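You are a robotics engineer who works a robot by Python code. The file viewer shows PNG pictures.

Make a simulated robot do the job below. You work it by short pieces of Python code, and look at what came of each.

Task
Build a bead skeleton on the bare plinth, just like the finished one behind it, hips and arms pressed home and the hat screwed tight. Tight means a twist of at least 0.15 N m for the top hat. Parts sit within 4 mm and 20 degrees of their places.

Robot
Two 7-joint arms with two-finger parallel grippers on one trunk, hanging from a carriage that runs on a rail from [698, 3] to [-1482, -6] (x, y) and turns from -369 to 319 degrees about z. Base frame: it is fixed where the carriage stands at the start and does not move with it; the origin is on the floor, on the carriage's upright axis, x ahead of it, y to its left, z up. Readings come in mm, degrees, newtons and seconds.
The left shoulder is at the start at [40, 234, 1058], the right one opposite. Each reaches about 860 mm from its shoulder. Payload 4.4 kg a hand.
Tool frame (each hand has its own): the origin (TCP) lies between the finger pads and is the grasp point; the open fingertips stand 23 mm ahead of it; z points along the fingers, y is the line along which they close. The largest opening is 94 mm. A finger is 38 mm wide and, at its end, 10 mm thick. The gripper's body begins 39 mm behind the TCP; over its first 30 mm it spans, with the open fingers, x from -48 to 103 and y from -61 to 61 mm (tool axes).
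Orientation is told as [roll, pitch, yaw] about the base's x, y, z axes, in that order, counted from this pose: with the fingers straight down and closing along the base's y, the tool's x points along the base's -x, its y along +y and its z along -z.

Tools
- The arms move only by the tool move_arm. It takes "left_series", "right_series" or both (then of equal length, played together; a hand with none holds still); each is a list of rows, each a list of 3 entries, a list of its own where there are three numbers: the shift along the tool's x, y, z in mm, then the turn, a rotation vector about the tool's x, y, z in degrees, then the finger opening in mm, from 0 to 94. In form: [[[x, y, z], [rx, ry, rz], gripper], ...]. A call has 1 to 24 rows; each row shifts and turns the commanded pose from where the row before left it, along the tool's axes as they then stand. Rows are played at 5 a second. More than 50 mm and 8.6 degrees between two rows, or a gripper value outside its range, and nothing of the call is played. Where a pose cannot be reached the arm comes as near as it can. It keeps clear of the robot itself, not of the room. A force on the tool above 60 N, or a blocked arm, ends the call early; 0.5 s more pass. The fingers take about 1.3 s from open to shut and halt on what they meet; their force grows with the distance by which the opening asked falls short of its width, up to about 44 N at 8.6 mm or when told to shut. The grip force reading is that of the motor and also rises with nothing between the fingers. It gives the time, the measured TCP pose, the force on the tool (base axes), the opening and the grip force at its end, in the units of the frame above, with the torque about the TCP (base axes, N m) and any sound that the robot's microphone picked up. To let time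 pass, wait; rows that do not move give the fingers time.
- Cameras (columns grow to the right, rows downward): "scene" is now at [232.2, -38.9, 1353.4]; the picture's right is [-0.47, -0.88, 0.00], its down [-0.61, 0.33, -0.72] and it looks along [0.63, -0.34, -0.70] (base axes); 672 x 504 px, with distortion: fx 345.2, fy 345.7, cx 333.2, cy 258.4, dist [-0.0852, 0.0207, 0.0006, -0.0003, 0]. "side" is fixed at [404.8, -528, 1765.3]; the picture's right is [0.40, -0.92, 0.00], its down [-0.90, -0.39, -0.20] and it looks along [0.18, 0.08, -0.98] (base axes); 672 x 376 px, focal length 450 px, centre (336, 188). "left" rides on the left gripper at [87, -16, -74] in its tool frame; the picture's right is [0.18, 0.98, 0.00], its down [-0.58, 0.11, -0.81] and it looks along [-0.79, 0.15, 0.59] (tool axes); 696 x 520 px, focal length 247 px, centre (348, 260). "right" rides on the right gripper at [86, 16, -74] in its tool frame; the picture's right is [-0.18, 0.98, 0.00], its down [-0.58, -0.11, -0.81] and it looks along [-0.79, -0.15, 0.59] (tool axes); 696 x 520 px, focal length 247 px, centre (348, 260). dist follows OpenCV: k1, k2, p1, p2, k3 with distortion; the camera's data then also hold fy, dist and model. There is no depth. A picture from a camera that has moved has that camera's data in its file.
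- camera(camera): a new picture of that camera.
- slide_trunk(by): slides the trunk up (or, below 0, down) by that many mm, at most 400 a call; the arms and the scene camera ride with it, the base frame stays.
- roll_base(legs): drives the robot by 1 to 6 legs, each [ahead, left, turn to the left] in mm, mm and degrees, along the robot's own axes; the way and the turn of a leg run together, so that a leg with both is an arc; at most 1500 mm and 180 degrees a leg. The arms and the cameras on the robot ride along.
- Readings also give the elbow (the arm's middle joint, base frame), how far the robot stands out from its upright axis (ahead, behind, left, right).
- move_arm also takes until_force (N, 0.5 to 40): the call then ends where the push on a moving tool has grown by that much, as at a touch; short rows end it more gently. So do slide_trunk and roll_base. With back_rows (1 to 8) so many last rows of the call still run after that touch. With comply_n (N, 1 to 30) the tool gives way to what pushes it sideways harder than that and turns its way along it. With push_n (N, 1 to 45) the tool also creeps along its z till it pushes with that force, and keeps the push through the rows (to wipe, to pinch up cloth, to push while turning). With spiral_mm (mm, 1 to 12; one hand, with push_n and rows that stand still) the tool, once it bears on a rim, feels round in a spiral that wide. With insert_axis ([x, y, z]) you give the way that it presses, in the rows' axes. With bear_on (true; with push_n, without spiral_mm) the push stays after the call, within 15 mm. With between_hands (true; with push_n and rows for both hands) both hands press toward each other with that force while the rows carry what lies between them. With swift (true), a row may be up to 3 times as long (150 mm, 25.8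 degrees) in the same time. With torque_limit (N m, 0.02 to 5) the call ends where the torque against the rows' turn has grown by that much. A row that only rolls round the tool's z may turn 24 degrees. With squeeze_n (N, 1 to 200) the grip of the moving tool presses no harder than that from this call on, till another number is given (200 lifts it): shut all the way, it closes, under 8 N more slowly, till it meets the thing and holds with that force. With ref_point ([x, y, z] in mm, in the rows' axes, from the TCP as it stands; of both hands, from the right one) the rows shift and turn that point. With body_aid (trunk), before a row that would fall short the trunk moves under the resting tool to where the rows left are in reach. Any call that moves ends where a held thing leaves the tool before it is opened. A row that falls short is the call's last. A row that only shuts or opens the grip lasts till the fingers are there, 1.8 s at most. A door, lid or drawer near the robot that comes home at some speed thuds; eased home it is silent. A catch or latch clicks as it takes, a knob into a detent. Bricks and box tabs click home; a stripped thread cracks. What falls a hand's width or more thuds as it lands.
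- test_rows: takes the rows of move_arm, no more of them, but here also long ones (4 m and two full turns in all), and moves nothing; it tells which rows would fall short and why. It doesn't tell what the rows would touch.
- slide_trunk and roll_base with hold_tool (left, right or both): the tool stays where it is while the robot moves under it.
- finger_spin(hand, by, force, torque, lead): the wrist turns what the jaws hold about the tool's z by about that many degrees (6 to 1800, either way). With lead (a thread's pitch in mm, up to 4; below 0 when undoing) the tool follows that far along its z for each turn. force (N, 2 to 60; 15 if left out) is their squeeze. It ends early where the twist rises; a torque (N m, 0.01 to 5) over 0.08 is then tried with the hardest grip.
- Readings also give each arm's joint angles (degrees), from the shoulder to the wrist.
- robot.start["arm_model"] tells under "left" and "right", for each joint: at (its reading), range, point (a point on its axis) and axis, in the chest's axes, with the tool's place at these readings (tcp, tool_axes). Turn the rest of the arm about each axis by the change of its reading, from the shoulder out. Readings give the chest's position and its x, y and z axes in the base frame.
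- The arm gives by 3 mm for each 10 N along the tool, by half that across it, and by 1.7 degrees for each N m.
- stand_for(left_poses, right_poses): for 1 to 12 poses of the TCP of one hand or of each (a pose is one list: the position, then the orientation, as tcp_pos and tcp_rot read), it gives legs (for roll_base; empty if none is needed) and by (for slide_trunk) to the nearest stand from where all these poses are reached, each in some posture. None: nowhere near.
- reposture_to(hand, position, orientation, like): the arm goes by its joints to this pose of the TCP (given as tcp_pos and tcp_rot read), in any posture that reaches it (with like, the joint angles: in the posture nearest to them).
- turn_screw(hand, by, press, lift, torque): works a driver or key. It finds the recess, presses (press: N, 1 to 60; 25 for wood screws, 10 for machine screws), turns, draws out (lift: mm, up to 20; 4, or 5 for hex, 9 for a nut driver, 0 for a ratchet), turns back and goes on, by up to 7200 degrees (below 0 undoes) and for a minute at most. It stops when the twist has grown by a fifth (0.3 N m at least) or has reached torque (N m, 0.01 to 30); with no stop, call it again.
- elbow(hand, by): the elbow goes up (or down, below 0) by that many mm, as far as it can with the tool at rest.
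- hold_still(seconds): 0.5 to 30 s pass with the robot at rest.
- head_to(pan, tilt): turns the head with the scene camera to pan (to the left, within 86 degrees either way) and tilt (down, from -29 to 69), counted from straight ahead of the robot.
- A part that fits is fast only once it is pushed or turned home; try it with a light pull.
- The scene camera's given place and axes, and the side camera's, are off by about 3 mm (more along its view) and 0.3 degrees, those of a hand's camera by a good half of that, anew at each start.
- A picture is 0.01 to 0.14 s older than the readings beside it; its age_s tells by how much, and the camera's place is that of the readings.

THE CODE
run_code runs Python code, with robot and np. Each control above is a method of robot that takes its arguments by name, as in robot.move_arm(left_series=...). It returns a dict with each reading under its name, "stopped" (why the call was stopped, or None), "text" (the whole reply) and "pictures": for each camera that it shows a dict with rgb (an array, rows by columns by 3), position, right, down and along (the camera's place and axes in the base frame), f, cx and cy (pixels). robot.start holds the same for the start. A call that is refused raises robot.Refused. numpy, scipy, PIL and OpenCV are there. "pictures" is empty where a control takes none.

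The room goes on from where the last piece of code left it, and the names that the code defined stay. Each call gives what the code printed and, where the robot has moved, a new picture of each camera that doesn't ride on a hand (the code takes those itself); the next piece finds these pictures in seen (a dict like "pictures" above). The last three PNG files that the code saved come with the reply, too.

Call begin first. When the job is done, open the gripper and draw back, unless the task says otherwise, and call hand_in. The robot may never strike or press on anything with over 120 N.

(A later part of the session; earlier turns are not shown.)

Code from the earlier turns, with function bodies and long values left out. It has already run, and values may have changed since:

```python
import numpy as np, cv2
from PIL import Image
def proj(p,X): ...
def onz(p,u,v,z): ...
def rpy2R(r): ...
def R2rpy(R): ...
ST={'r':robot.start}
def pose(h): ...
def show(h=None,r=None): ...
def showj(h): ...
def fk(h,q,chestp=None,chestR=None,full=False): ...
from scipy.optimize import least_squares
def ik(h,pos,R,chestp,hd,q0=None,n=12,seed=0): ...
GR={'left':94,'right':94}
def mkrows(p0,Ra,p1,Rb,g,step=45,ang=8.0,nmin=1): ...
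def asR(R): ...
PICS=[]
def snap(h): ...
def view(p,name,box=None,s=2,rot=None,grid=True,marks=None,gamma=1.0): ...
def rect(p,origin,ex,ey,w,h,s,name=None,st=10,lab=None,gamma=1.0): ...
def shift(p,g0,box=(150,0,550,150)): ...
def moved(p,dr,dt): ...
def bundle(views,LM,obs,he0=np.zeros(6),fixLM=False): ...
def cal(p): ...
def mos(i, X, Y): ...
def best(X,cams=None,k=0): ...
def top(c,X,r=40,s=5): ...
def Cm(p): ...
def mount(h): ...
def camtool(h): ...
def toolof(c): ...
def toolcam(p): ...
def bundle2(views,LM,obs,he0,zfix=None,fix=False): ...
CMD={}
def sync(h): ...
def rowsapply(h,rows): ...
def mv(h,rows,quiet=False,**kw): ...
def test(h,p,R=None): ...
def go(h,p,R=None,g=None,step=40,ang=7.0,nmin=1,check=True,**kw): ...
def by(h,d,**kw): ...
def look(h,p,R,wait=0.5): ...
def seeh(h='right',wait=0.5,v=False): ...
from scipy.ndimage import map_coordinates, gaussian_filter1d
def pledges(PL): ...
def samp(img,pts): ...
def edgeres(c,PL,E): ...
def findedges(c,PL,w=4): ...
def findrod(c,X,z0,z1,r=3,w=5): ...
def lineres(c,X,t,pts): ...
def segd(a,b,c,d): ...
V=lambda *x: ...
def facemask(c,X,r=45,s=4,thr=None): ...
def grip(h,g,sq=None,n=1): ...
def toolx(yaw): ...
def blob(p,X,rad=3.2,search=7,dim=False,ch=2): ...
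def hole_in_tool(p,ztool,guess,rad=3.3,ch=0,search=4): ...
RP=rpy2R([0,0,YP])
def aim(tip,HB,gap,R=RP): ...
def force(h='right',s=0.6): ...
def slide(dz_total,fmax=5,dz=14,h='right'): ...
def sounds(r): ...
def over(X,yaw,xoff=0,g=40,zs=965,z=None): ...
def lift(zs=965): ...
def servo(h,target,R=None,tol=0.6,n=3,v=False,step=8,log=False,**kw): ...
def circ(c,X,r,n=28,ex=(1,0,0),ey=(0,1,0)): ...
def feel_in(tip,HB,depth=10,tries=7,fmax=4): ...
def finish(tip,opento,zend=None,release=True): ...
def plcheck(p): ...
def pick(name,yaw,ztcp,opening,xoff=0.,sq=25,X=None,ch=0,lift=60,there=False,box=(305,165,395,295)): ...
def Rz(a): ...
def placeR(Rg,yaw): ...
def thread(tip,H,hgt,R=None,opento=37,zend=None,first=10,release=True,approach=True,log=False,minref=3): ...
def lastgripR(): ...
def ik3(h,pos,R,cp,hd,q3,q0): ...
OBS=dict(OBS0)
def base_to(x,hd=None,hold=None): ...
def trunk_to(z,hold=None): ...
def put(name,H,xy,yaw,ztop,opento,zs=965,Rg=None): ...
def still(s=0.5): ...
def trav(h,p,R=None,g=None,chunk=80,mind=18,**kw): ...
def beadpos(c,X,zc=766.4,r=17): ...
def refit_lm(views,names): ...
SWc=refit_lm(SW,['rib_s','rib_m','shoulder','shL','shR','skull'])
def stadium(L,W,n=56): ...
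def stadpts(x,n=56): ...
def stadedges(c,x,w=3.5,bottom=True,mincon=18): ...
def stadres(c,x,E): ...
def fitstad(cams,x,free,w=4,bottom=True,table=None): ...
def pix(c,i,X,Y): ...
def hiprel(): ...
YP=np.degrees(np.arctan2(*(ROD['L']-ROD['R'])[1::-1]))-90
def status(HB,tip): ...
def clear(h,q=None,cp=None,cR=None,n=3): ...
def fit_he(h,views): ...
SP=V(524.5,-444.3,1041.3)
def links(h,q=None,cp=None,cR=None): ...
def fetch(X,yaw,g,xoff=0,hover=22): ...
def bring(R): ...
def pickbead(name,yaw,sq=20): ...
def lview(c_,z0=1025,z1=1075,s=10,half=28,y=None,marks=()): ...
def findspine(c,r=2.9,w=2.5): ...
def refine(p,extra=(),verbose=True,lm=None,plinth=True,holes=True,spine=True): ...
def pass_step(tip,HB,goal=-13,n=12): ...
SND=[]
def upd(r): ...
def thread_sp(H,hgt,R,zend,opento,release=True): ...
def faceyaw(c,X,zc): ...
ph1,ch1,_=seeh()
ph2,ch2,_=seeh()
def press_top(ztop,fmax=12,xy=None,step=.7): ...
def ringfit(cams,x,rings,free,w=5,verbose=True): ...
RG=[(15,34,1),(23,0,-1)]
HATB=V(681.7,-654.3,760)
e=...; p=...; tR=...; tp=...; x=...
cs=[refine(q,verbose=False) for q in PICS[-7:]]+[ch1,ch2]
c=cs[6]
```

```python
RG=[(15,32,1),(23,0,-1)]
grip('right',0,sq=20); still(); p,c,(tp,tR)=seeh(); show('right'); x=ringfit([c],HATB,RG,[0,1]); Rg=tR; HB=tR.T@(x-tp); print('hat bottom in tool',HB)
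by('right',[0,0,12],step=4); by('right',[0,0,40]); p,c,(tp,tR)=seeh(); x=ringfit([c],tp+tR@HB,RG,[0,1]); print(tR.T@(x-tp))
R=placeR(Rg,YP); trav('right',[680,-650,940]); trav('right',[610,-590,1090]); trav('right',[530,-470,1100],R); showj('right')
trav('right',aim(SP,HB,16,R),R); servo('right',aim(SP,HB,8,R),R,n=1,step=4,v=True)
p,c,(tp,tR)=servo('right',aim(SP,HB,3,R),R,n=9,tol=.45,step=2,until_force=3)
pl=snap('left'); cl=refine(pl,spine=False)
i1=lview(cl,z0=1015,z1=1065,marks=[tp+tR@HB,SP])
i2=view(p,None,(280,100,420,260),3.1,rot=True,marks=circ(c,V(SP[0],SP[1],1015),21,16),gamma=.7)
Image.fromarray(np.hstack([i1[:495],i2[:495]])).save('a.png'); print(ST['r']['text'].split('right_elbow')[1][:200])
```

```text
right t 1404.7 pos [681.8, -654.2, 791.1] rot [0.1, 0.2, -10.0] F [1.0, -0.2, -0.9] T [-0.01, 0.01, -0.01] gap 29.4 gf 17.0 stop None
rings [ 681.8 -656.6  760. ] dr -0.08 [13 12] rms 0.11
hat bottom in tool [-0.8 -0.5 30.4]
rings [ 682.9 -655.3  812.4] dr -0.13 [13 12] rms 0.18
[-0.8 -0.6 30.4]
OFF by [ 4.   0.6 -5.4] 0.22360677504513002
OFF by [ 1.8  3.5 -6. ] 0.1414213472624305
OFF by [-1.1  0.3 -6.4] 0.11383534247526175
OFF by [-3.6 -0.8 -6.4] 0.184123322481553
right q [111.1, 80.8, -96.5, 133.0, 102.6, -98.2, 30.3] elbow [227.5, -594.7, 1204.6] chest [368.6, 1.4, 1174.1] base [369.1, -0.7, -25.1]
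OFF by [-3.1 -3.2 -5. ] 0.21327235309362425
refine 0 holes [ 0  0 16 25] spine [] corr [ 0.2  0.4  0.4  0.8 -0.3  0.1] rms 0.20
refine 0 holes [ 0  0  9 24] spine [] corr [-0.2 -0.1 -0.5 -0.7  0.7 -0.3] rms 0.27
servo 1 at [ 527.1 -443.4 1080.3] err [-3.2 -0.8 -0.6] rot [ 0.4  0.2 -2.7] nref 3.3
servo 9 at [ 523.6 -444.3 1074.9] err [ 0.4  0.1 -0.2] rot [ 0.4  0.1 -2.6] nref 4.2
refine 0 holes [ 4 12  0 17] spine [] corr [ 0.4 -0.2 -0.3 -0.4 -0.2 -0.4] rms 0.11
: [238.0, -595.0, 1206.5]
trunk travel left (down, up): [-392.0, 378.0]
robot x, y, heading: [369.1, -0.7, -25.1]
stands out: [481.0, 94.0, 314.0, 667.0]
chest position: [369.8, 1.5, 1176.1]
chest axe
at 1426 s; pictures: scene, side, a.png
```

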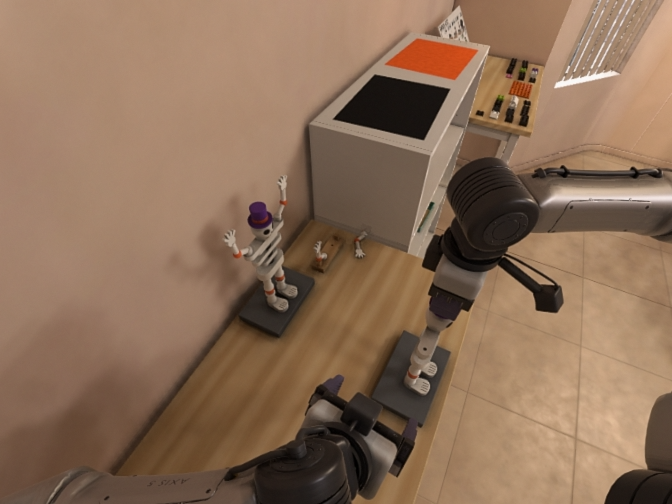

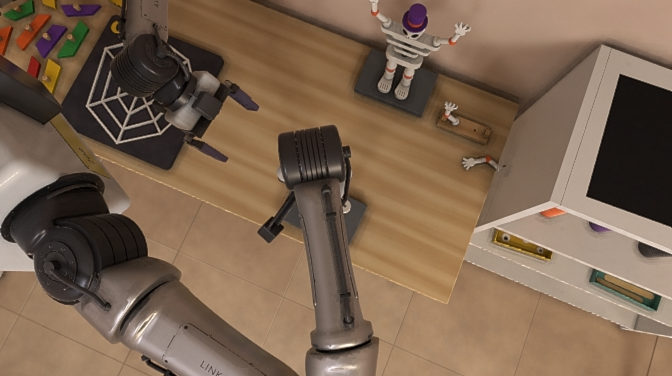

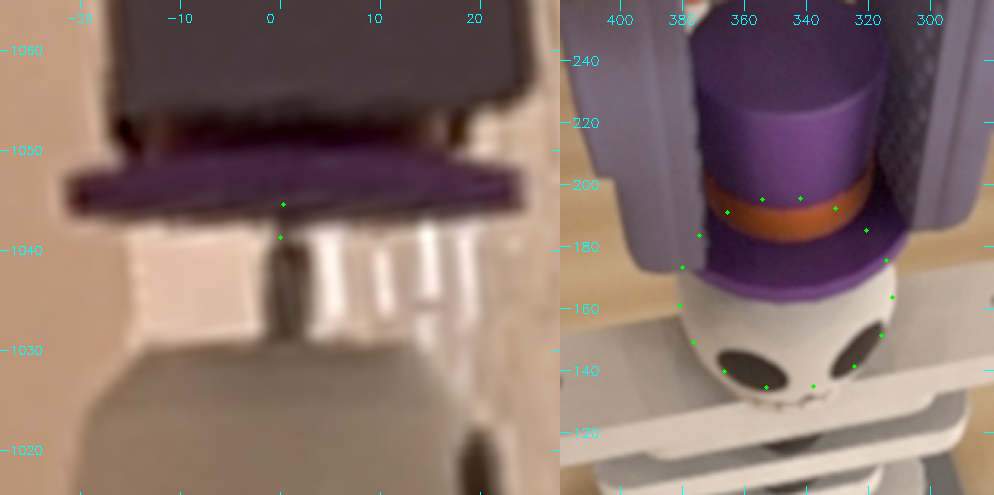

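```python
by('right',[.3,0,0],nmin=2)
for k in range(18):
    lat=np.clip(-e[:2]*.4,-.4,.4) if k>0 else np.zeros(2)
    by('right',[lat[0],lat[1],-1.0],nmin=2); p,c,e,F=status(HB,SP)
    if F[2]>2.2 or np.hypot(*F[:2])>2.5: break
pl=snap('left'); cl=refine(pl,verbose=False,spine=False); Image.fromarray(lview(cl,z0=1015,z1=1065)).save('a.png'); showj('right')
```

```text
e [0.6 0.9 1.8] F [-0.2  0.2 -0.9] T [0.02, 0.0, -0.02]
  e [1.8 0.6 0.6] F [0.5 1.  0. ] T [-0.01, 0.01, -0.02]
  e [-0.   0.1 -0.2] F [0.4 1.2 0. ] T [0.0, -0.02, -0.03]
  e [ 0.8 -0.  -1.5] F [ 0.1  0.5 -0.2] T [-0.01, 0.02, 0.0]
  e [-0.3  0.5 -1. ] F [ 2.1 -2.1  0.2] T [-0.04, -0.01, -0.03]
right q [110.9, 79.6, -100.8, 138.0, 100.0, -93.8, 35.9] elbow [236.6, -593.7, 1202.1] chest [370.0, 1.4, 1176.1] base [369.1, -0.7, -25.1]
at 1432 s; pictures: scene, side, a.png
```

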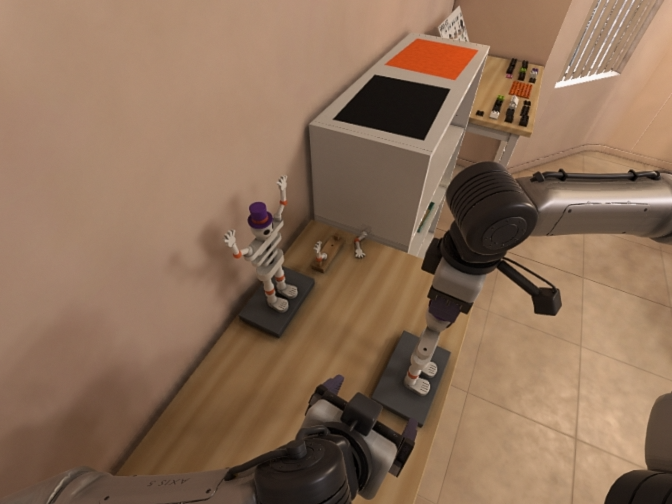

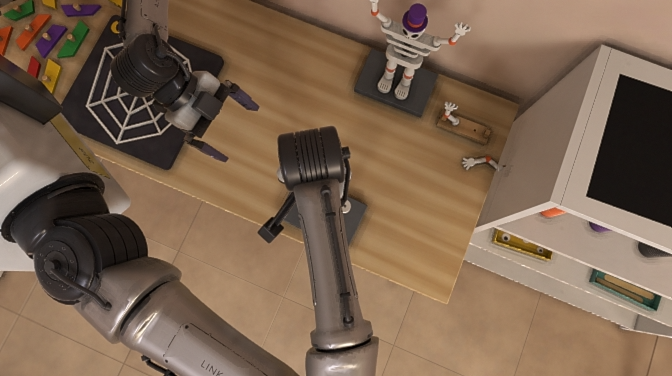

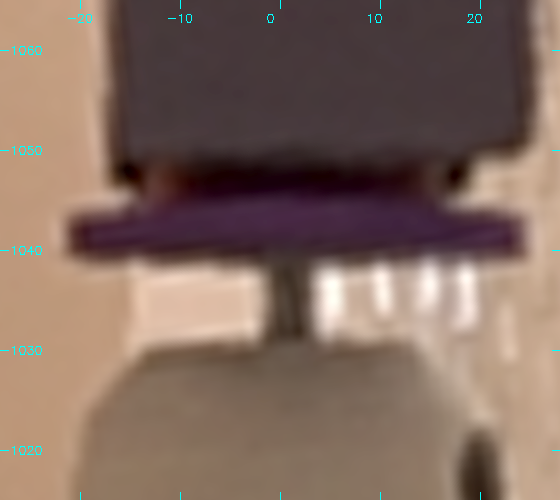

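```python
for k in range(8):
    lat=np.clip(F[:2]*.15,-.4,.4)*(np.abs(F[:2])>.9)
    dz=-.6 if (F[2]<2 and np.hypot(*F[:2])<2) else 0
    by('right',[lat[0],lat[1],dz],nmin=2); p,c,e,F=status(HB,SP)
    if F[2]>2 and np.hypot(*F[:2])<1.3: break
print(ST['r']['text'][-420:])
```

```text
e [-0.4  0.5 -0.9] F [ 2.3 -1.1 -0.4] T [-0.05, -0.06, 0.01]
  e [ 0.7 -0.1 -1.4] F [ 0.3 -0.3 -0.7] T [-0.01, 0.01, 0.03]
  e [ 0.  -0.3 -2.7] F [ 1.7  0.6 -0.5] T [-0.03, 0.0, -0.01]
  e [ 0.4 -0.1 -3.5] F [-0.5 -0.6  1.1] T [0.0, 0.04, 0.0]
  e [ 0.1 -0.6 -4.4] F [-1.1 -0.6 -0.5] T [-0.01, 0.02, -0.02]
  e [ 0.2 -0.7 -4.3] F [ 0.1  0.  -0.1] T [-0.05, 0.0, 0.02]
  e [ 1.1 -0.2 -5.6] F [ 0.6  1.3 -0.3] T [0.03, 0.04, -0.01]
  e [ 1.1 -0.2 -5.6] F [-0.6  0.  -2.1] T [0.0, 0.01, 0.01]
ap: 29.4
right_grasp_force: 16.6
right_joint angles: [110.2, 79.6, -101.0, 137.9, 99.4, -93.3, 35.6]
right_elbow: [235.5, -598.1, 1202.8]
trunk travel left (down, up): [-392.0, 378.0]
robot x, y, heading: [369.1, -0.7, -25.1]
stands out: [481.0, 94.0, 314.0, 668.0]
chest position: [369.8, 1.7, 1176.1]
chest axes: [[0.9045, -0.4265, -0.0001], [0.4265, 0.9045, 0.0001], [0.0, -0.0002, 1.0]]
head pan, tilt: [-37.9, 50.0]
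at 1441 s; pictures: scene, side
```

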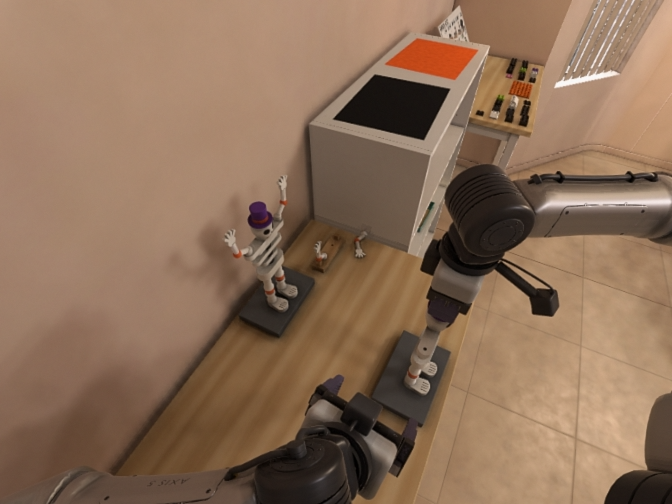

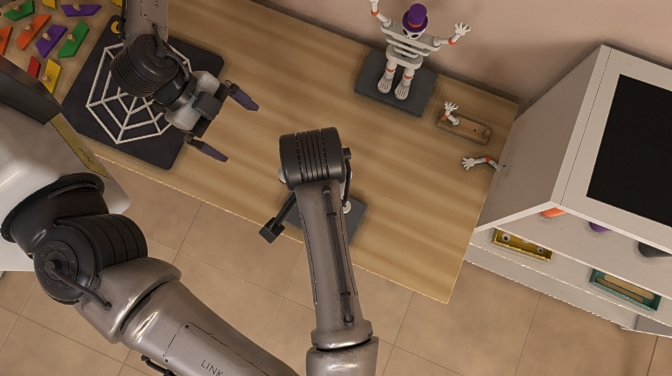

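```python
for k in range(8):
    lat=np.clip(F[:2]*.15,-.4,.4)*(np.abs(F[:2])>.9)
    dz=-.6 if (F[2]<2 and np.hypot(*F[:2])<2) else 0
    by('right',[lat[0],lat[1],dz],nmin=2); p,c,e,F=status(HB,SP)
    if F[2]>2 and np.hypot(*F[:2])<1.6: break
pl=snap('left'); cl=refine(pl,verbose=False,spine=False); Image.fromarray(lview(cl,z0=1015,z1=1065)).save('a.png')
x=ringfit([c],toolof(c)[0]+toolof(c)[1]@HB,RG,[0,1]); print(toolof(c)[1].T@(x-toolof(c)[0]))
```

```text
>>> SOUND at 1442.1 heard: pop
NOTE:  ['heard: pop']
  e [ 0.5 -0.1 -6.6] F [ 0.1  0.  -1.3] T [-0.05, -0.01, 0.02]
  e [ 0.5 -0.1 -6.7] F [ 0.8 -0.2  0.6] T [0.02, -0.03, 0.01]
  e [ 0.6 -0.2 -6.7] F [-0.9  0.1  3.2] T [0.0, 0.01, -0.01]
rings [ 525.2 -444.9 1034.6] dr -0.07 [12 11] rms 0.63
[-0.7 -0.6 30.4]
at 1445 s; pictures: scene, side, a.png
```

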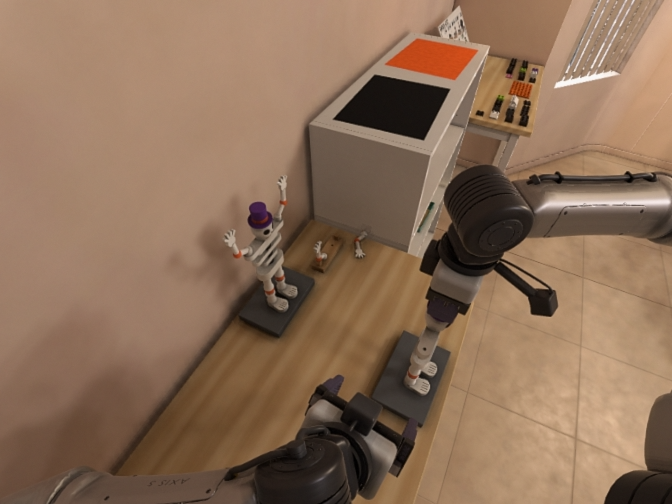

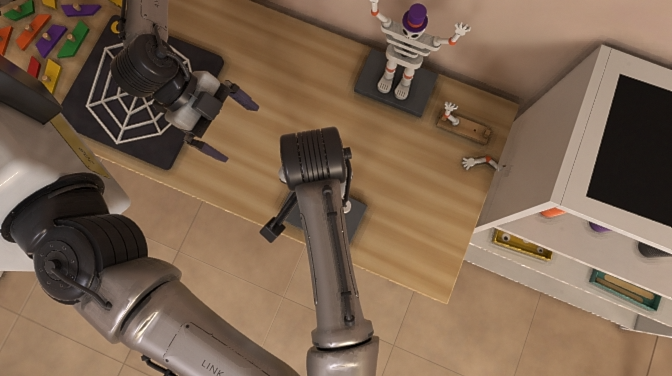

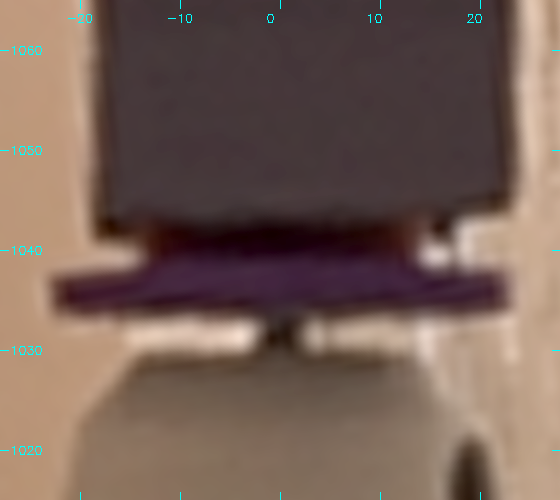

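```python
def spin(deg,dz=0.,step=10,tl=0.12,ref=None,**kw):
    """turn about the hat's axis; the TCP's small orbit is put into the rows"""
    n=int(np.ceil(abs(deg)/step)); a=deg/n; r=V(HB[0],HB[1],0) if ref is None else ref
    d=r-Rz(a)@r+[0,0,dz/n]; rows=[[[float(t) for t in d],[0.,0.,float(a)],float(GR['right'])]]*n
    if tl is not None: kw['torque_limit']=tl
    return mv('right',rows,**kw)
def gapview():
    pl=snap('left'); cl=refine(pl,verbose=False,spine=False); return lview(cl,z0=1015,z1=1050,s=8)
ims=[gapview()]
for k in range(3):
    r=spin(40,dz=0.1); p,c,e,F=status(HB,SP); print(R2rpy(pose('right')[1]),ST['r']['right_joint angles'][6])
    ims.append(gapview())
    if r['stopped'] or np.hypot(*F[:2])>5: break
Image.fromarray(np.hstack(ims[:1]+ims[-1:])).save('a.png')
```

```text
e [ 1.2 -0.7 -7.1] F [0.3 1.2 2.7] T [0.01, 0.01, 0.04]
[  0.    0.4 -42.5] 75.5
  e [ 0.6 -0.8 -7.5] F [1.1 0.5 2.8] T [0.03, -0.05, -0.02]
[ -0.1   0.4 -82.8] 115.7
  e [ 0.4 -0.8 -7.4] F [0.1 0.4 3.2] T [0.01, 0.05, 0.02]
[  -0.4    0.1 -122.5] 155.4
at 1452 s; pictures: scene, side, a.png
```

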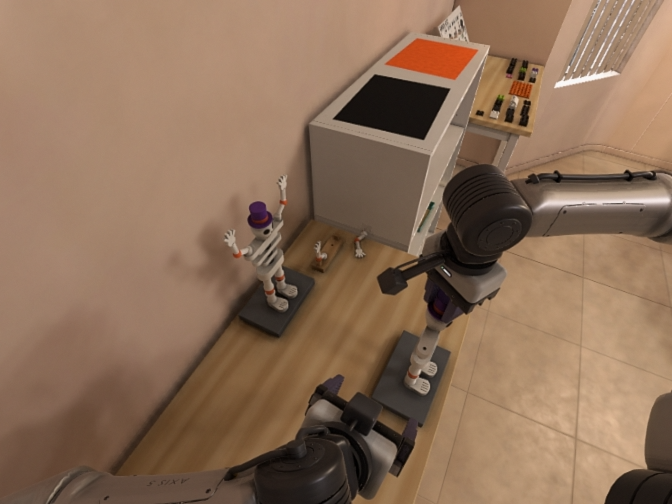

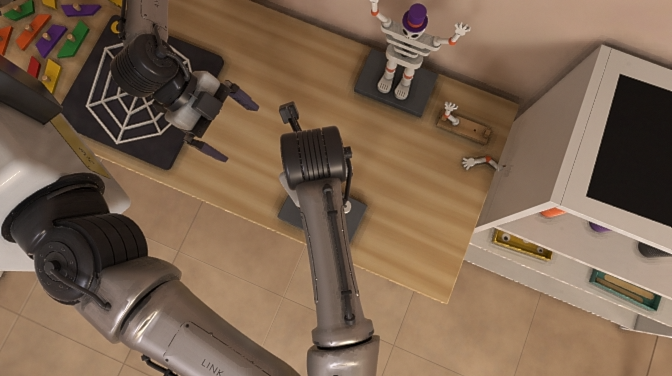

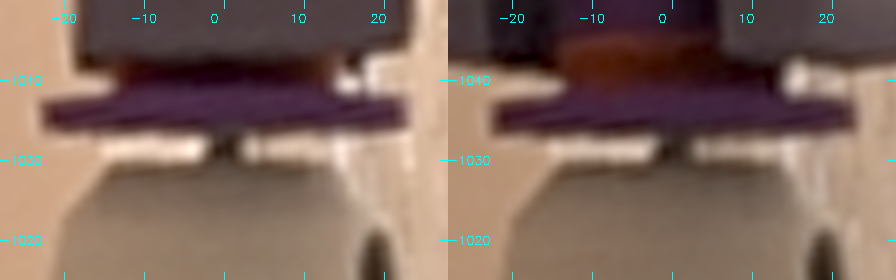

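```python
def gapmm():
    pl=snap('left'); cl=refine(pl,verbose=False,spine=False); im=rect(cl,[SP[0],SP[1],0],[-1,0,0],[0,0,1],(-12,-5),(1020,1042),10,st=1000).astype(float)
    g=im[:,:,1].mean(1); z=1042-np.arange(len(g))/10; return cl,g,z
def stroke(deg=200,sq=15,tl=.1):
    grip('right',38); 
    rows=[[[0.,0.,0.],[0.,0.,-20.],38.]]*int(round(deg/20)); t=robot.test_rows(right_series=rows)['text']; assert 'every row' in t,t
    mv('right',rows); 
    p,c,(tp,tR)=servo('right',[SP[0],SP[1],1064.5],n=4,tol=.6,step=2)
    grip('right',0,sq=sq); F,T=force(); print('  gripped F',F)
    r=spin(deg,dz=deg/360*1.0,tl=tl,ref=V(0,-.3,0)); F,T=force(); print('  turned; F',F,'T',np.round(T,2).tolist(),'yaw %.0f'%R2rpy(pose('right')[1])[2],'gap',ST['r']['right_finger_gap'])
    return r
ims=[]
for k in range(3):
    r=stroke(); ims.append(gapview())
    if r['stopped']: break
Image.fromarray(np.hstack(ims)).save('a.png')
```

```text
servo 1 at [ 524.6 -444.4 1063.5] err [-0.  -0.3  1. ] rot [ 0.5  0.2 77.3] nref 3.5
  gripped F [ 0.5 -0.4  0.5]
  turned; F [-0.1 -0.1  1.1] T [-0.04, -0.05, -0.01] yaw -123 gap 29.5
servo 1 at [ 524.6 -444.5 1063.3] err [-0.  -0.2  1.2] rot [ 0.3 -0.2 77.5] nref 3.5
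  gripped F [-0.3 -0.1  0.1]
  turned; F [-0.5 -0.6 -0.3] T [0.01, -0.02, 0.02] yaw -123 gap 29.7
servo 4 at [ 525.8 -446.  1065.3] err [-1.2  1.3 -0.8] rot [ 0.5  0.  77.6] nref 3.5
  gripped F [-0.1  0.9  0.3]
  turned; F [ 1.   0.3 -0.4] T [-0.08, 0.0, -0.02] yaw -123 gap 29.6
at 1494 s; pictures: scene, side, a.png
```

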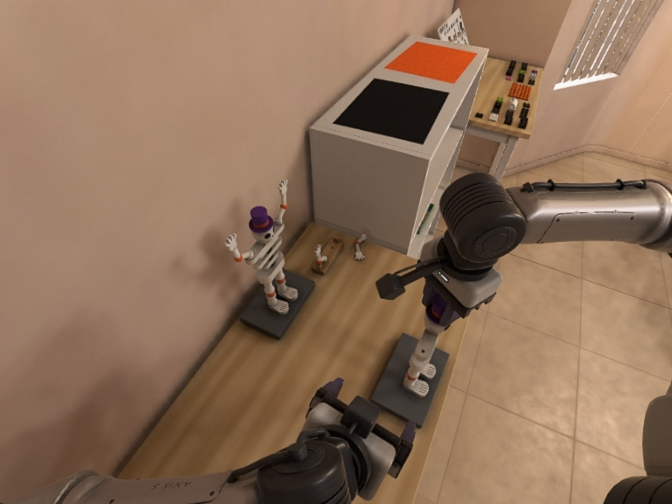

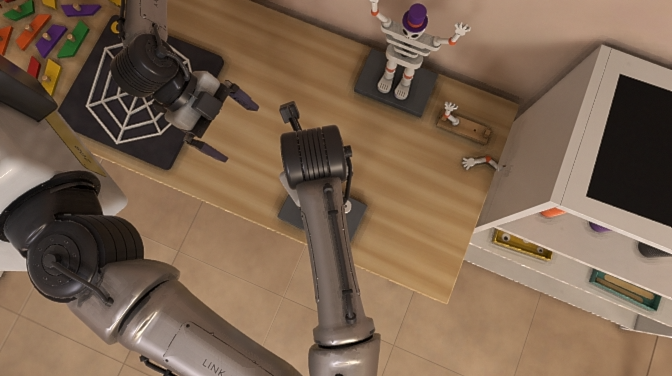

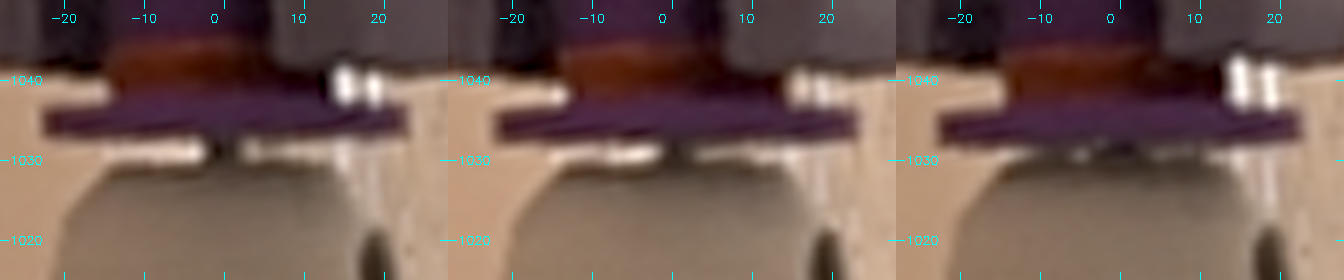

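```python
def stroke(deg=200,sq=15,tl=.09,z=1063.5,step=5):
    grip('right',38)
    back=ST['r']['right_joint angles'][6]-(155-deg); n=int(np.ceil(abs(back)/20))
    mv('right',[[[0.,0.,0.],[0.,0.,-back/n],38.]]*n)
    p,c,(tp,tR)=servo('right',[SP[0],SP[1],z],n=5,tol=.6,step=2)
    grip('right',0,sq=sq); F,T0=force(); print('  gripped F',F,'Tz',T0[2]); y0=R2rpy(pose('right')[1])[2]
    r=spin(deg,dz=deg/360*1.0,tl=tl,step=step,ref=V(0,-.3,0)); F,T=force(); print('  turned %.0f'%((y0-R2rpy(pose('right')[1])[2])%360),'F',F,'T',np.round(T,2).tolist(),'gap',ST['r']['right_finger_gap'])
    return r
ims=[]
for k in range(4):
    r=stroke(); pl=snap('left'); cl=refine(pl,verbose=False,spine=False); ims.append(lview(cl,z0=960,z1=1050,s=5,half=32))
    if r['stopped']: break
Image.fromarray(np.hstack(ims)).save('a.png')
```

```text
servo 4 at [ 525.  -444.8 1063.6] err [-0.4  0.1 -0.1] rot [ 0.5  0.  78.2] nref 3.5
  gripped F [ 0.6  0.6 -0.5] Tz -0.01
  turned 200 F [ 0.8  0.1 -0.5] T [0.0, -0.02, 0.02] gap 29.3
servo 5 at [ 523.9 -445.4 1063. ] err [0.7 0.7 0.5] rot [ 0.2 -0.1 78.4] nref 3.6
  gripped F [-0.8  0.2 -0.3] Tz -0.01
  turned 200 F [ 0.9  0.7 -0.7] T [0.01, 0.05, 0.01] gap 29.3
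servo 1 at [ 524.2 -444.7 1064. ] err [ 0.4 -0.  -0.5] rot [ 0.4  0.  78.4] nref 3.5
  gripped F [0.8 0.5 0.4] Tz 0.01
  turned 200 F [-0.4  0.7 -0.4] T [0.03, 0.03, 0.0] gap 29.7
servo 5 at [ 525.2 -445.5 1064.7] err [-0.6  0.8 -1.2] rot [ 0.4 -0.1 78.8] nref 3.5
  gripped F [-0.1 -0.2 -0.8] Tz 0.0
STOPPED: stopped in row 20 (right hand): the torque grew by the amount asked; the commanded pose is now the measured one []
  turned 93 F [0.  0.3 0.1] T [0.01, 0.0, -0.01] gap 29.5
at 1571 s; pictures: scene, side, a.png
```

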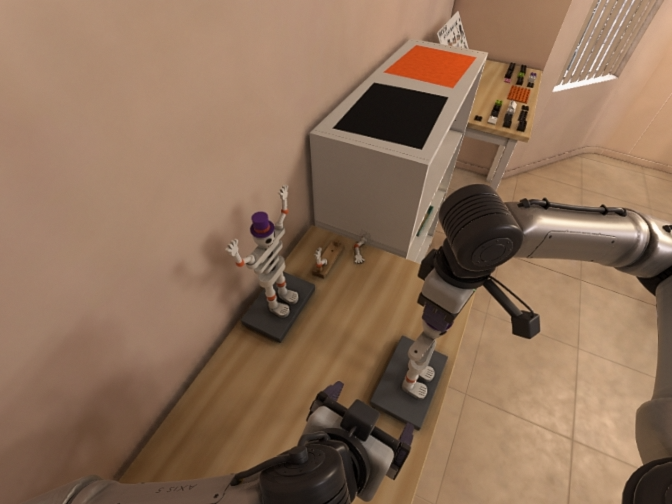

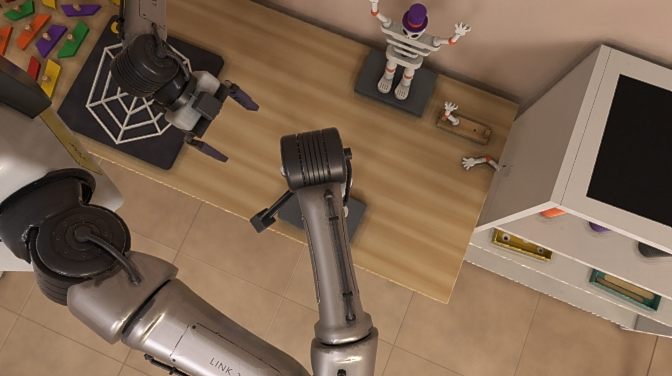

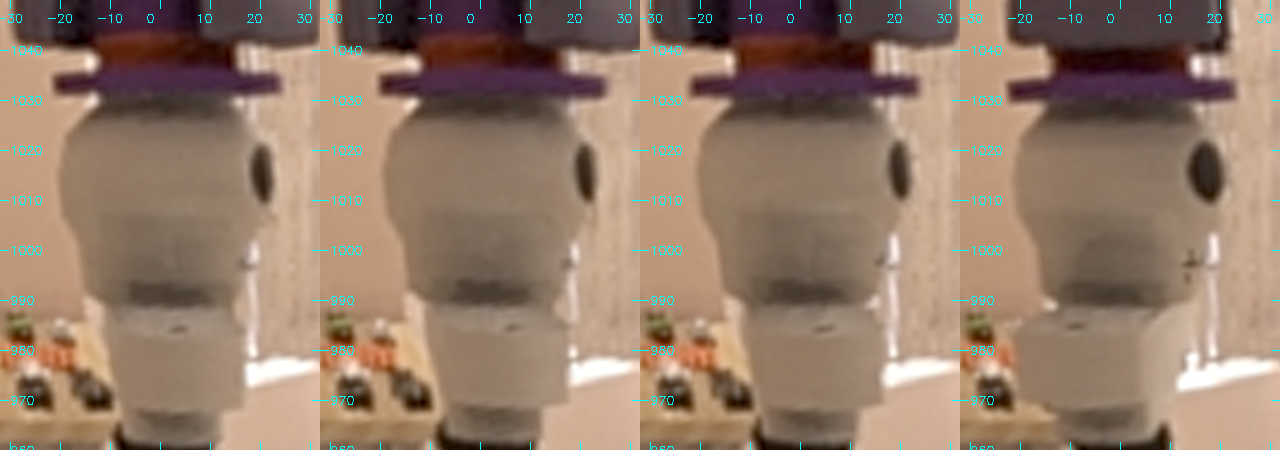

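```python
grip('right',40); still(); sync('right'); by('right',[0,0,45],step=8,until_force=4); OBS['hat']=(V(524.6,-444.7,1034),V(524.6,-444.7,1048),16)
trav('right',[505,-445,1112],[0,0,-5]); p,c,(tp,tR)=seeh(v=True); print(faceyaw(c,SP,1013))
i1=view(p,None,(250,0,450,200),3.2,rot=True)
i2=rect(c,[SP[0],SP[1],991],[0,-1,0],[1,0,0],(-70,70),(-80,60),4.57)[:640,:640]
Image.fromarray(np.hstack([i1,i2])).save('a.png'); showj('right'); print(SND)
```

```text
refine 0 holes [ 0  0 14 25] spine [0.5] corr [-0.4 -0.5 -1.2  1.   0.3  0.3] rms 0.36
eyes [[90.0, -42.5, 4.8], [78.0, 11.7, 4.8]]
-15.434807295829328
right q [63.9, 79.0, -43.1, 139.2, 103.1, -107.5, 40.1] elbow [236.3, -594.8, 1170.1] chest [369.6, 2.1, 1189.5] base [369.1, -0.7, -25.1]
[(1214.8, 'heard: snap'), (1267.5, 'heard: pop'), (1376.9, 'heard: snap'), (1442.1, 'heard: pop')]
at 1575 s; pictures: scene, side, a.png
```

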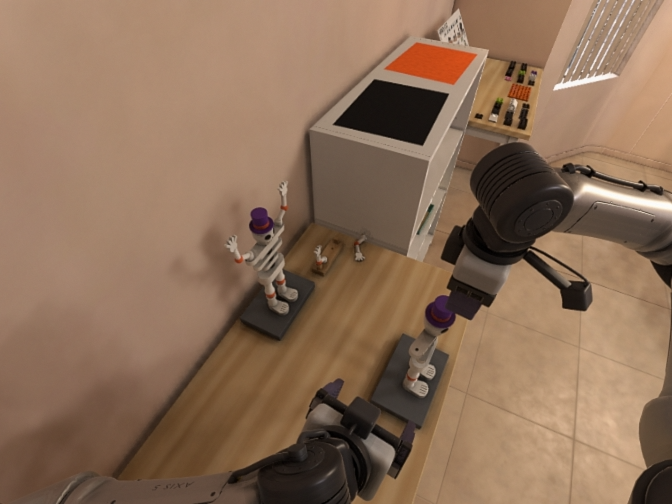

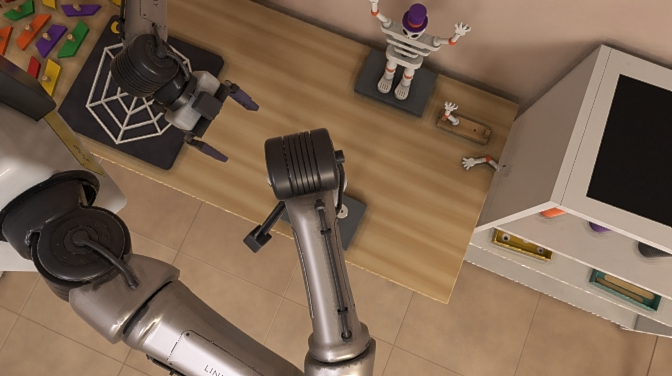

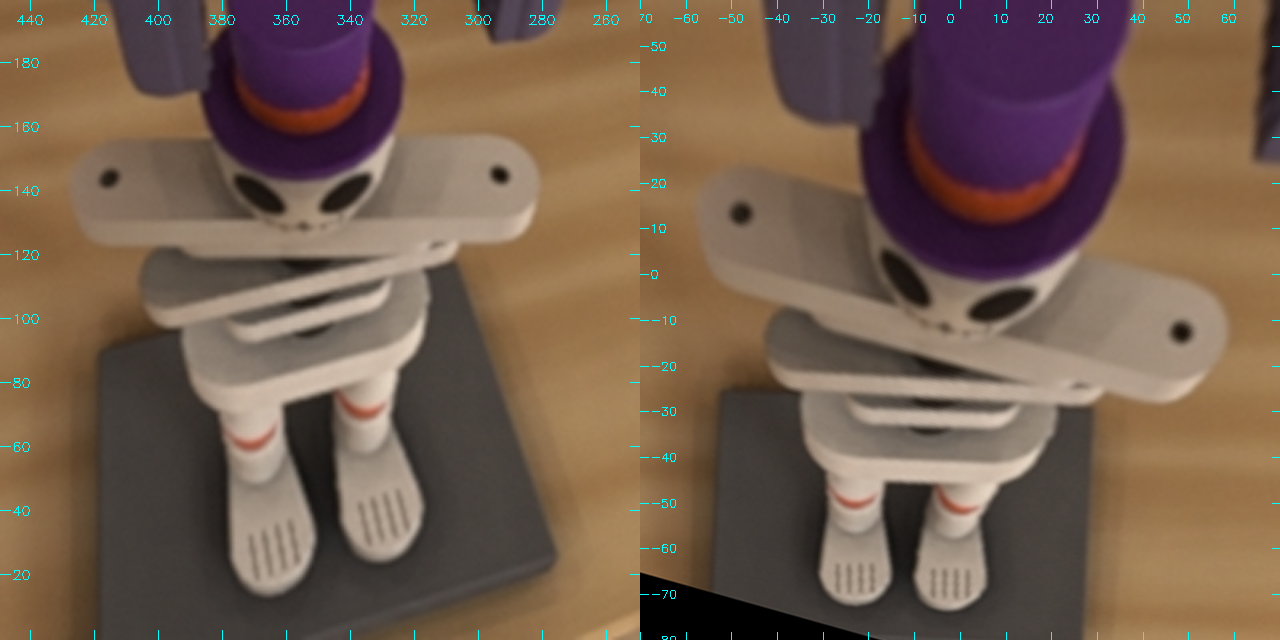

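```python
def baryaw(c,guess,z=991):
    out=[]
    for s in (1,-1):
        X=V(SP[0],SP[1],z)+s*50*V(np.cos(np.radians(guess+90)),np.sin(np.radians(guess+90)),0)
        o=blob(c,X,rad=2.4,search=5,dim=True,ch=0)
        if o is not None and 3.3<o[1]<6: out.append((s,onz(c,*o[0],z)))
    if len(out)==2: d=out[0][1]-out[1][1]; return np.degrees(np.arctan2(d[1],d[0]))-90,out
    if len(out)==1: d=out[0][0]*(out[0][1]-SP); return np.degrees(np.arctan2(d[1],d[0]))-90,out
    return None,out
print(baryaw(c,-15))
def tz(n=4): 
    o=[force(s=.5) for _ in range(n)]; return np.mean([t[1][2] for t in o]),np.mean([t[0] for t in o],0)
trav('right',[SP[0],SP[1],1100],[0,0,0],g=40); servo('right',[SP[0],SP[1],1090],[0,0,0],n=2); servo('right',[SP[0],SP[1],1062],[0,0,0],n=7,tol=.5,step=3,until_force=3)
T0,F=tz(); print('free',T0,F); grip('right',0,sq=200); T1,F=tz(); print('gripped',T1,F,ST['r']['right_finger_gap'])
by_=-15.2; LOG=[]
for k in range(14):
    lat=np.clip(F[:2]*.15,-.4,.4)*(np.abs(F[:2])>1)
    if np.abs(lat).max()>0: by('right',[lat[0],lat[1],0])
    r=spin(2.5,step=1.25,tl=.3,ref=V(0,-.3,0)); T,F=tz(3); p,c,(tp,tR)=seeh(wait=0); b_,o=baryaw(c,by_); by_=b_ if b_ is not None else by_-2.5
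    LOG.append((R2rpy(tR)[2],by_,T-T0)); print('hand %.1f bar %.1f (%d) twist %.3f'%(R2rpy(tR)[2],by_,len(o),T-T0),F)
    if abs(T-T0)>.22 or r['stopped']: break
view(p,'a.png',(230,40,470,240),3,rot=True)
```

```text
(np.float64(-15.085304184136703), [(1, array([ 537.9, -396.8,  991. ])), (-1, array([ 512. , -493.1,  991. ]))])
servo 2 at [ 525.4 -440.4 1090.3] err [-0.8 -4.3 -0.3] rot [-0.9 -0.1  0.3] nref 3.7
servo 3 at [ 524.2 -445.2 1062.3] err [ 0.4  0.5 -0.3] rot [ 0.1  0.2 -0.1] nref 4.0
free 0.01 [-0.1  0.2  0.5]
gripped -0.0125 [0.1 0.2 0.1] 29.3
hand -2.6 bar -17.6 (2) twist 0.010 [ 0.1  0.2 -0.1]
hand -4.9 bar -19.1 (2) twist -0.007 [-0.2 -0.1  0.4]
hand -7.6 bar -20.8 (2) twist 0.033 [0.  0.3 0.1]
hand -10.1 bar -22.1 (2) twist -0.010 [ 0.2 -0.2 -0.4]
hand -12.4 bar -23.7 (2) twist 0.010 [-0.2 -0.1  0. ]
hand -14.9 bar -25.4 (2) twist -0.010 [0.  1.5 0.2]
hand -17.5 bar -27.0 (2) twist -0.007 [ 0.2 -0.4 -0.3]
hand -19.7 bar -28.5 (2) twist 0.000 [0.6 0.2 0.1]
hand -22.3 bar -30.0 (2) twist 0.017 [0.6 0.2 0.3]
hand -25.0 bar -31.7 (2) twist -0.003 [-0.4  0.2  0.3]
hand -27.5 bar -33.3 (2) twist 0.007 [ 0.  -0.1 -0.2]
hand -29.9 bar -34.7 (2) twist -0.010 [ 0.2 -0.5  0.1]
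hand -32.4 bar -36.3 (2) twist 0.023 [-0.1 -0.5 -0. ]
hand -34.9 bar -37.9 (2) twist 0.013 [ 0.2 -0.4 -1.3]
at 1627 s; pictures: scene, side, a.png
```

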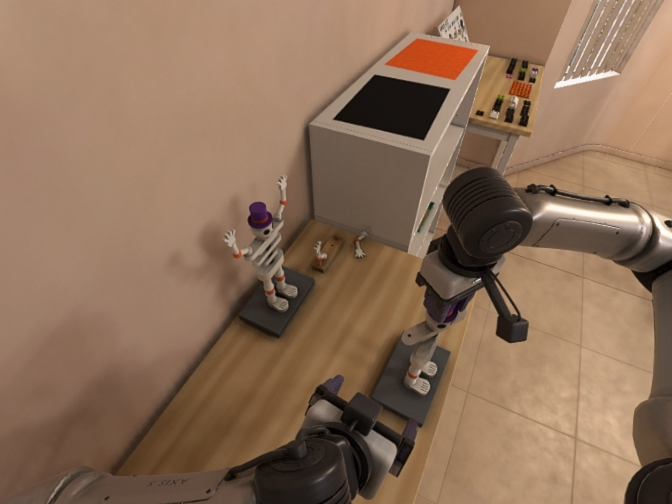

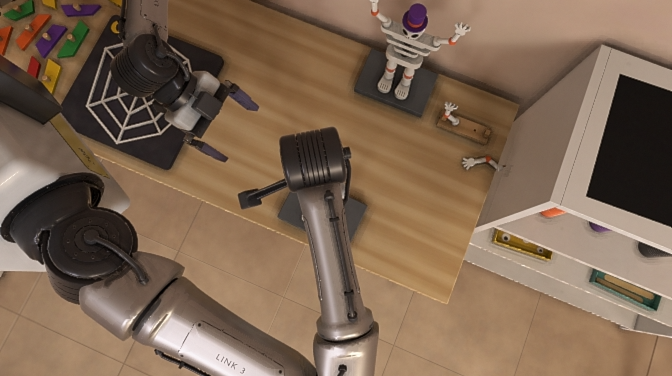

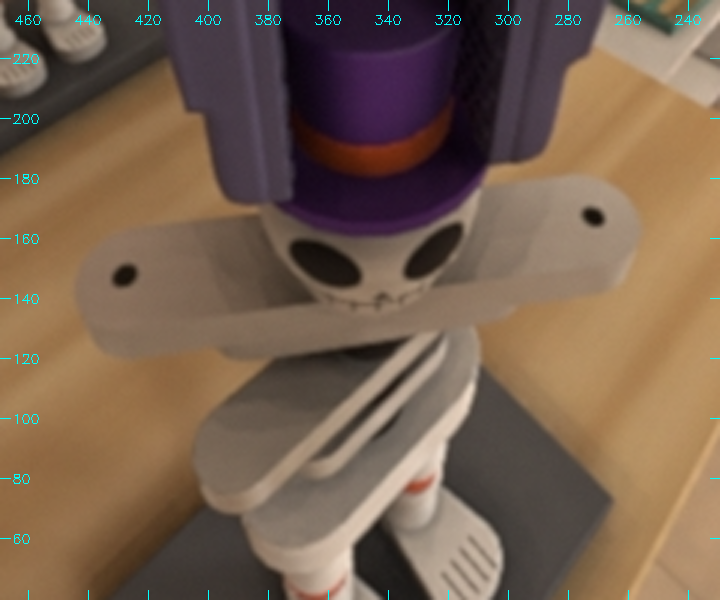

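```python
for k in range(12):
    need=YP-by_
    if need<.7: break
    r=spin(-min(10,need/.7),step=2.5,tl=None,ref=V(0,-.3,0)); F,T=force(); p,c,(tp,tR)=seeh(wait=0); b_,o=baryaw(c,by_+5); old=by_; by_=b_
    print('hand %.1f bar %.1f (%d)'%(R2rpy(tR)[2],by_,len(o)),F,T[2])
    if by_-old<.5: break
print(faceyaw(c,SP,1013)); view(p,'a.png',(230,40,470,240),3,rot=True)
```

```text
hand -25.1 bar -33.7 (2) [-0.2 -0.3  0.1] 0.0
hand -15.0 bar -30.4 (2) [ 0.3 -0.1 -0.1] -0.03
hand -5.3 bar -27.6 (2) [ 0.3 -0.5 -0.3] 0.03
hand 4.8 bar -24.6 (2) [ 0.3 -0.7  0.1] -0.01
hand 14.8 bar -21.7 (2) [-1.2  0.5 -0.2] 0.0
hand 24.7 bar -19.0 (2) [0.  0.  0.5] 0.04
hand 34.8 bar -13.9 (1) [-0.6  0.5 -0.1] 0.01
hand 44.7 bar -12.1 (1) [ 0.6 -0.1  0.2] -0.01
hand 54.8 bar -10.8 (1) [-0.2 -0.1 -0.3] -0.02
hand 64.8 bar -9.9 (1) [ 1.   0.2 -0.1] 0.05
hand 74.6 bar -11.0 (1) [ 0.7 -1.   0. ] -0.02
eyes [[99.0, 15.8, 5.6]]
15.754409668419624
at 1650 s; pictures: scene, side, a.png
```

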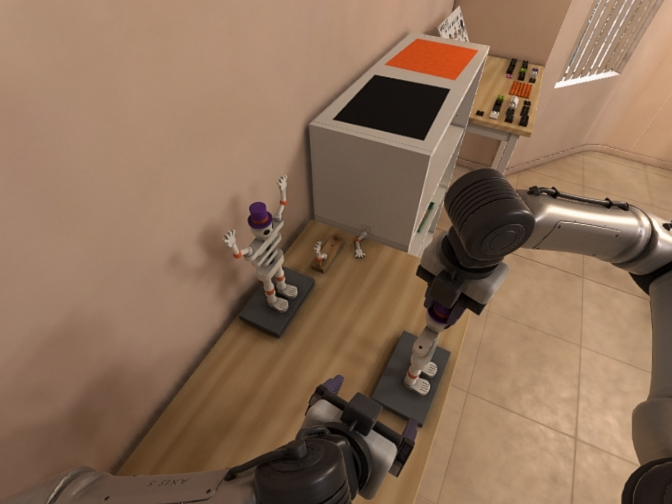

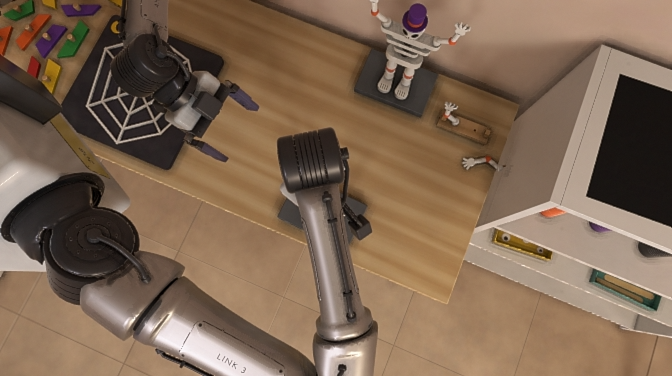

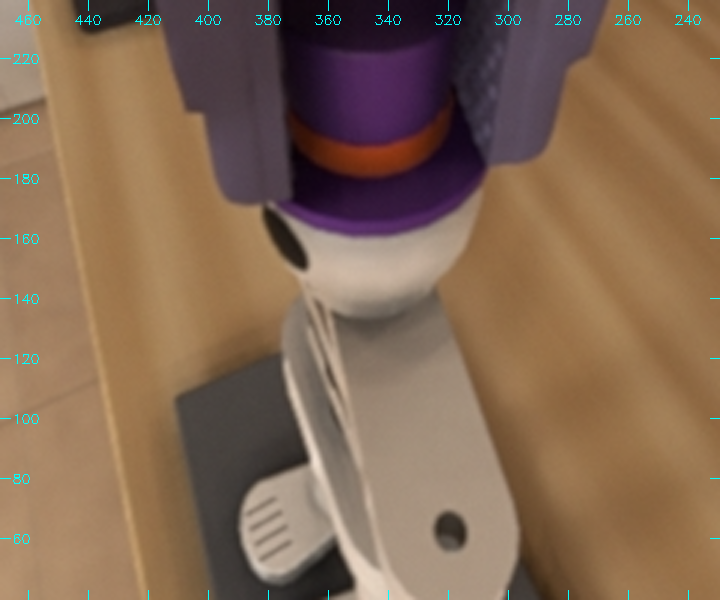

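```python
ub=V(np.cos(np.radians(YP+90)),np.sin(np.radians(YP+90)),0)
RL=rpy2R([0,-70,YP-90]); TL=V(SP[0],SP[1],996)+56*ub; print(TL)
sync('left'); showj('left')
trav('left',TL+70*ub+[0,0,10],RL,g=52); still(); showj('left'); print(clear('left')); show('left')
pl=snap('left'); cl=refine(pl,spine=False); print(toolof(cl)[0],CMD['left'][0])
view(pl,'a.png',(200,0,500,290),3,rot=True,marks=[proj(cl,V(SP[0],SP[1],979)+61*ub),proj(cl,V(SP[0],SP[1],957)+47*ub)])
```

```text
[ 527.2 -388.8  996. ]
left q [73.9, 5.7, -85.2, 131.3, 43.7, -75.4, 54.2] elbow [834.6, 47.0, 1072.9] chest [369.3, 1.1, 1176.4] base [369.1, -0.7, -25.1]
left q [58.8, 0.9, -91.1, 124.5, 5.9, -62.8, 59.3] elbow [785.3, 36.5, 987.0] chest [368.2, 1.1, 1178.3] base [369.1, -0.7, -25.1]
[(75, 'elbow', 'wall'), (89, 'upper', 'wall'), (97, 'fore', 'wall')]
left t 1651.4 pos [532.1, -317.6, 1003.3] rot [-0.9, -70.0, -92.1] F [-0.3, -0.1, 0.0] T [-0.01, 0.01, -0.02] gap 51.9 gf 0.0 stop None
no landmarks
[ 531.7 -318.6 1003.7] [ 530.5 -318.8 1006. ]
at 1651 s; pictures: scene, side, a.png
```

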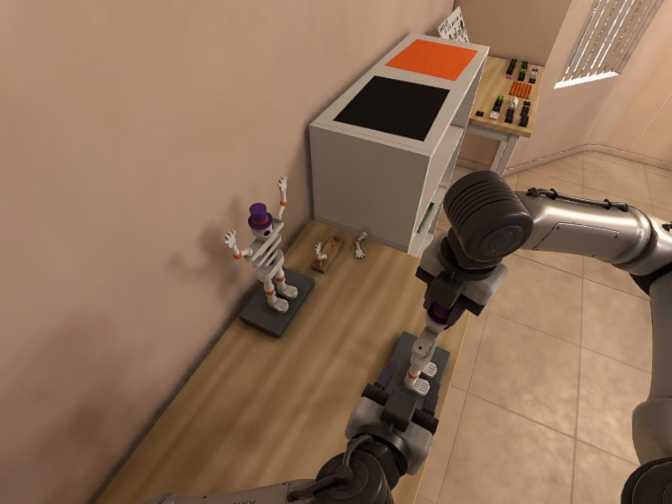

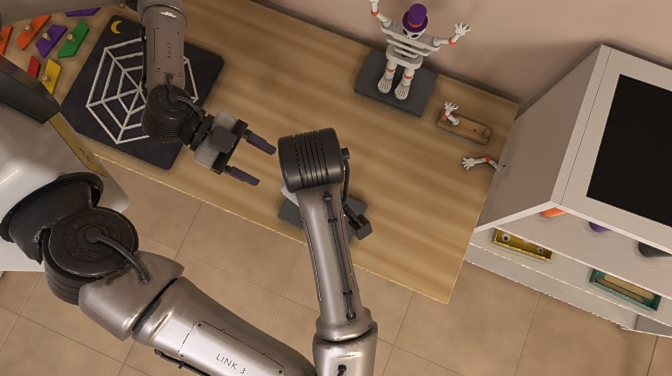

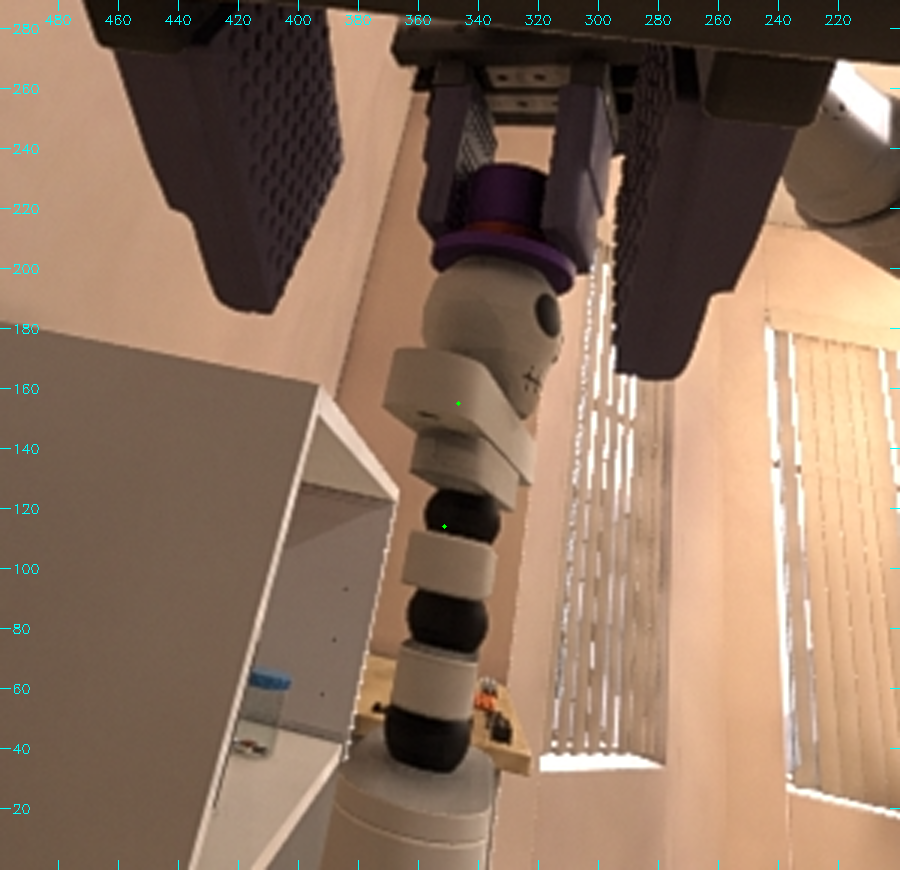

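```python
def lpos():
    still(); p=snap('left'); return (toolof(cal(p))[0]+pose('left')[0])/2
go('left',CMD['left'][0]+(TL+25*ub-lpos()),step=8,until_force=3)
for k in range(3):
    e=TL-lpos(); print(e)
    if np.abs(e).max()<1: break
    r=go('left',CMD['left'][0]+e*(1 if k==0 else .7),step=3,until_force=3)
for g in (44,36,30,26): grip('left',g,sq=6)
grip('left',0,sq=6); still(1); show()
p,c,(tp,tR)=seeh(); print(baryaw(c,YP),faceyaw(c,SP,1013))
pl=snap('left'); Image.fromarray(np.hstack([view(pl,None,(260,30,440,290),2.5,rot=True),view(p,None,(260,30,440,290),2.5,rot=True)])).save('a.png')
```

```text
[  0.1 -24.1  -2.2]
[-1.1 -0.3 -1.3]
[0.1 0.4 0.5]
left t 1663.0 pos [527.8, -388.8, 995.3] rot [-0.5, -69.9, -92.3] F [-1.0, 0.0, -0.1] T [-0.04, -0.01, 0.0] gap 21.8 gf 4.3 stop None
right t 1663.0 pos [524.8, -443.2, 1062.0] rot [-0.2, -0.2, 74.7] F [0.6, -0.3, -0.2] T [-0.07, -0.1, 0.03] gap 29.3 gf 44.0 stop None
eyes [[144.0, 25.4, 4.5]]
(np.float64(-2.548489055045721), [(-1, array([ 522.4, -494.8,  991. ]))]) 25.376426441383128
at 1664 s; pictures: scene, side, a.png
```

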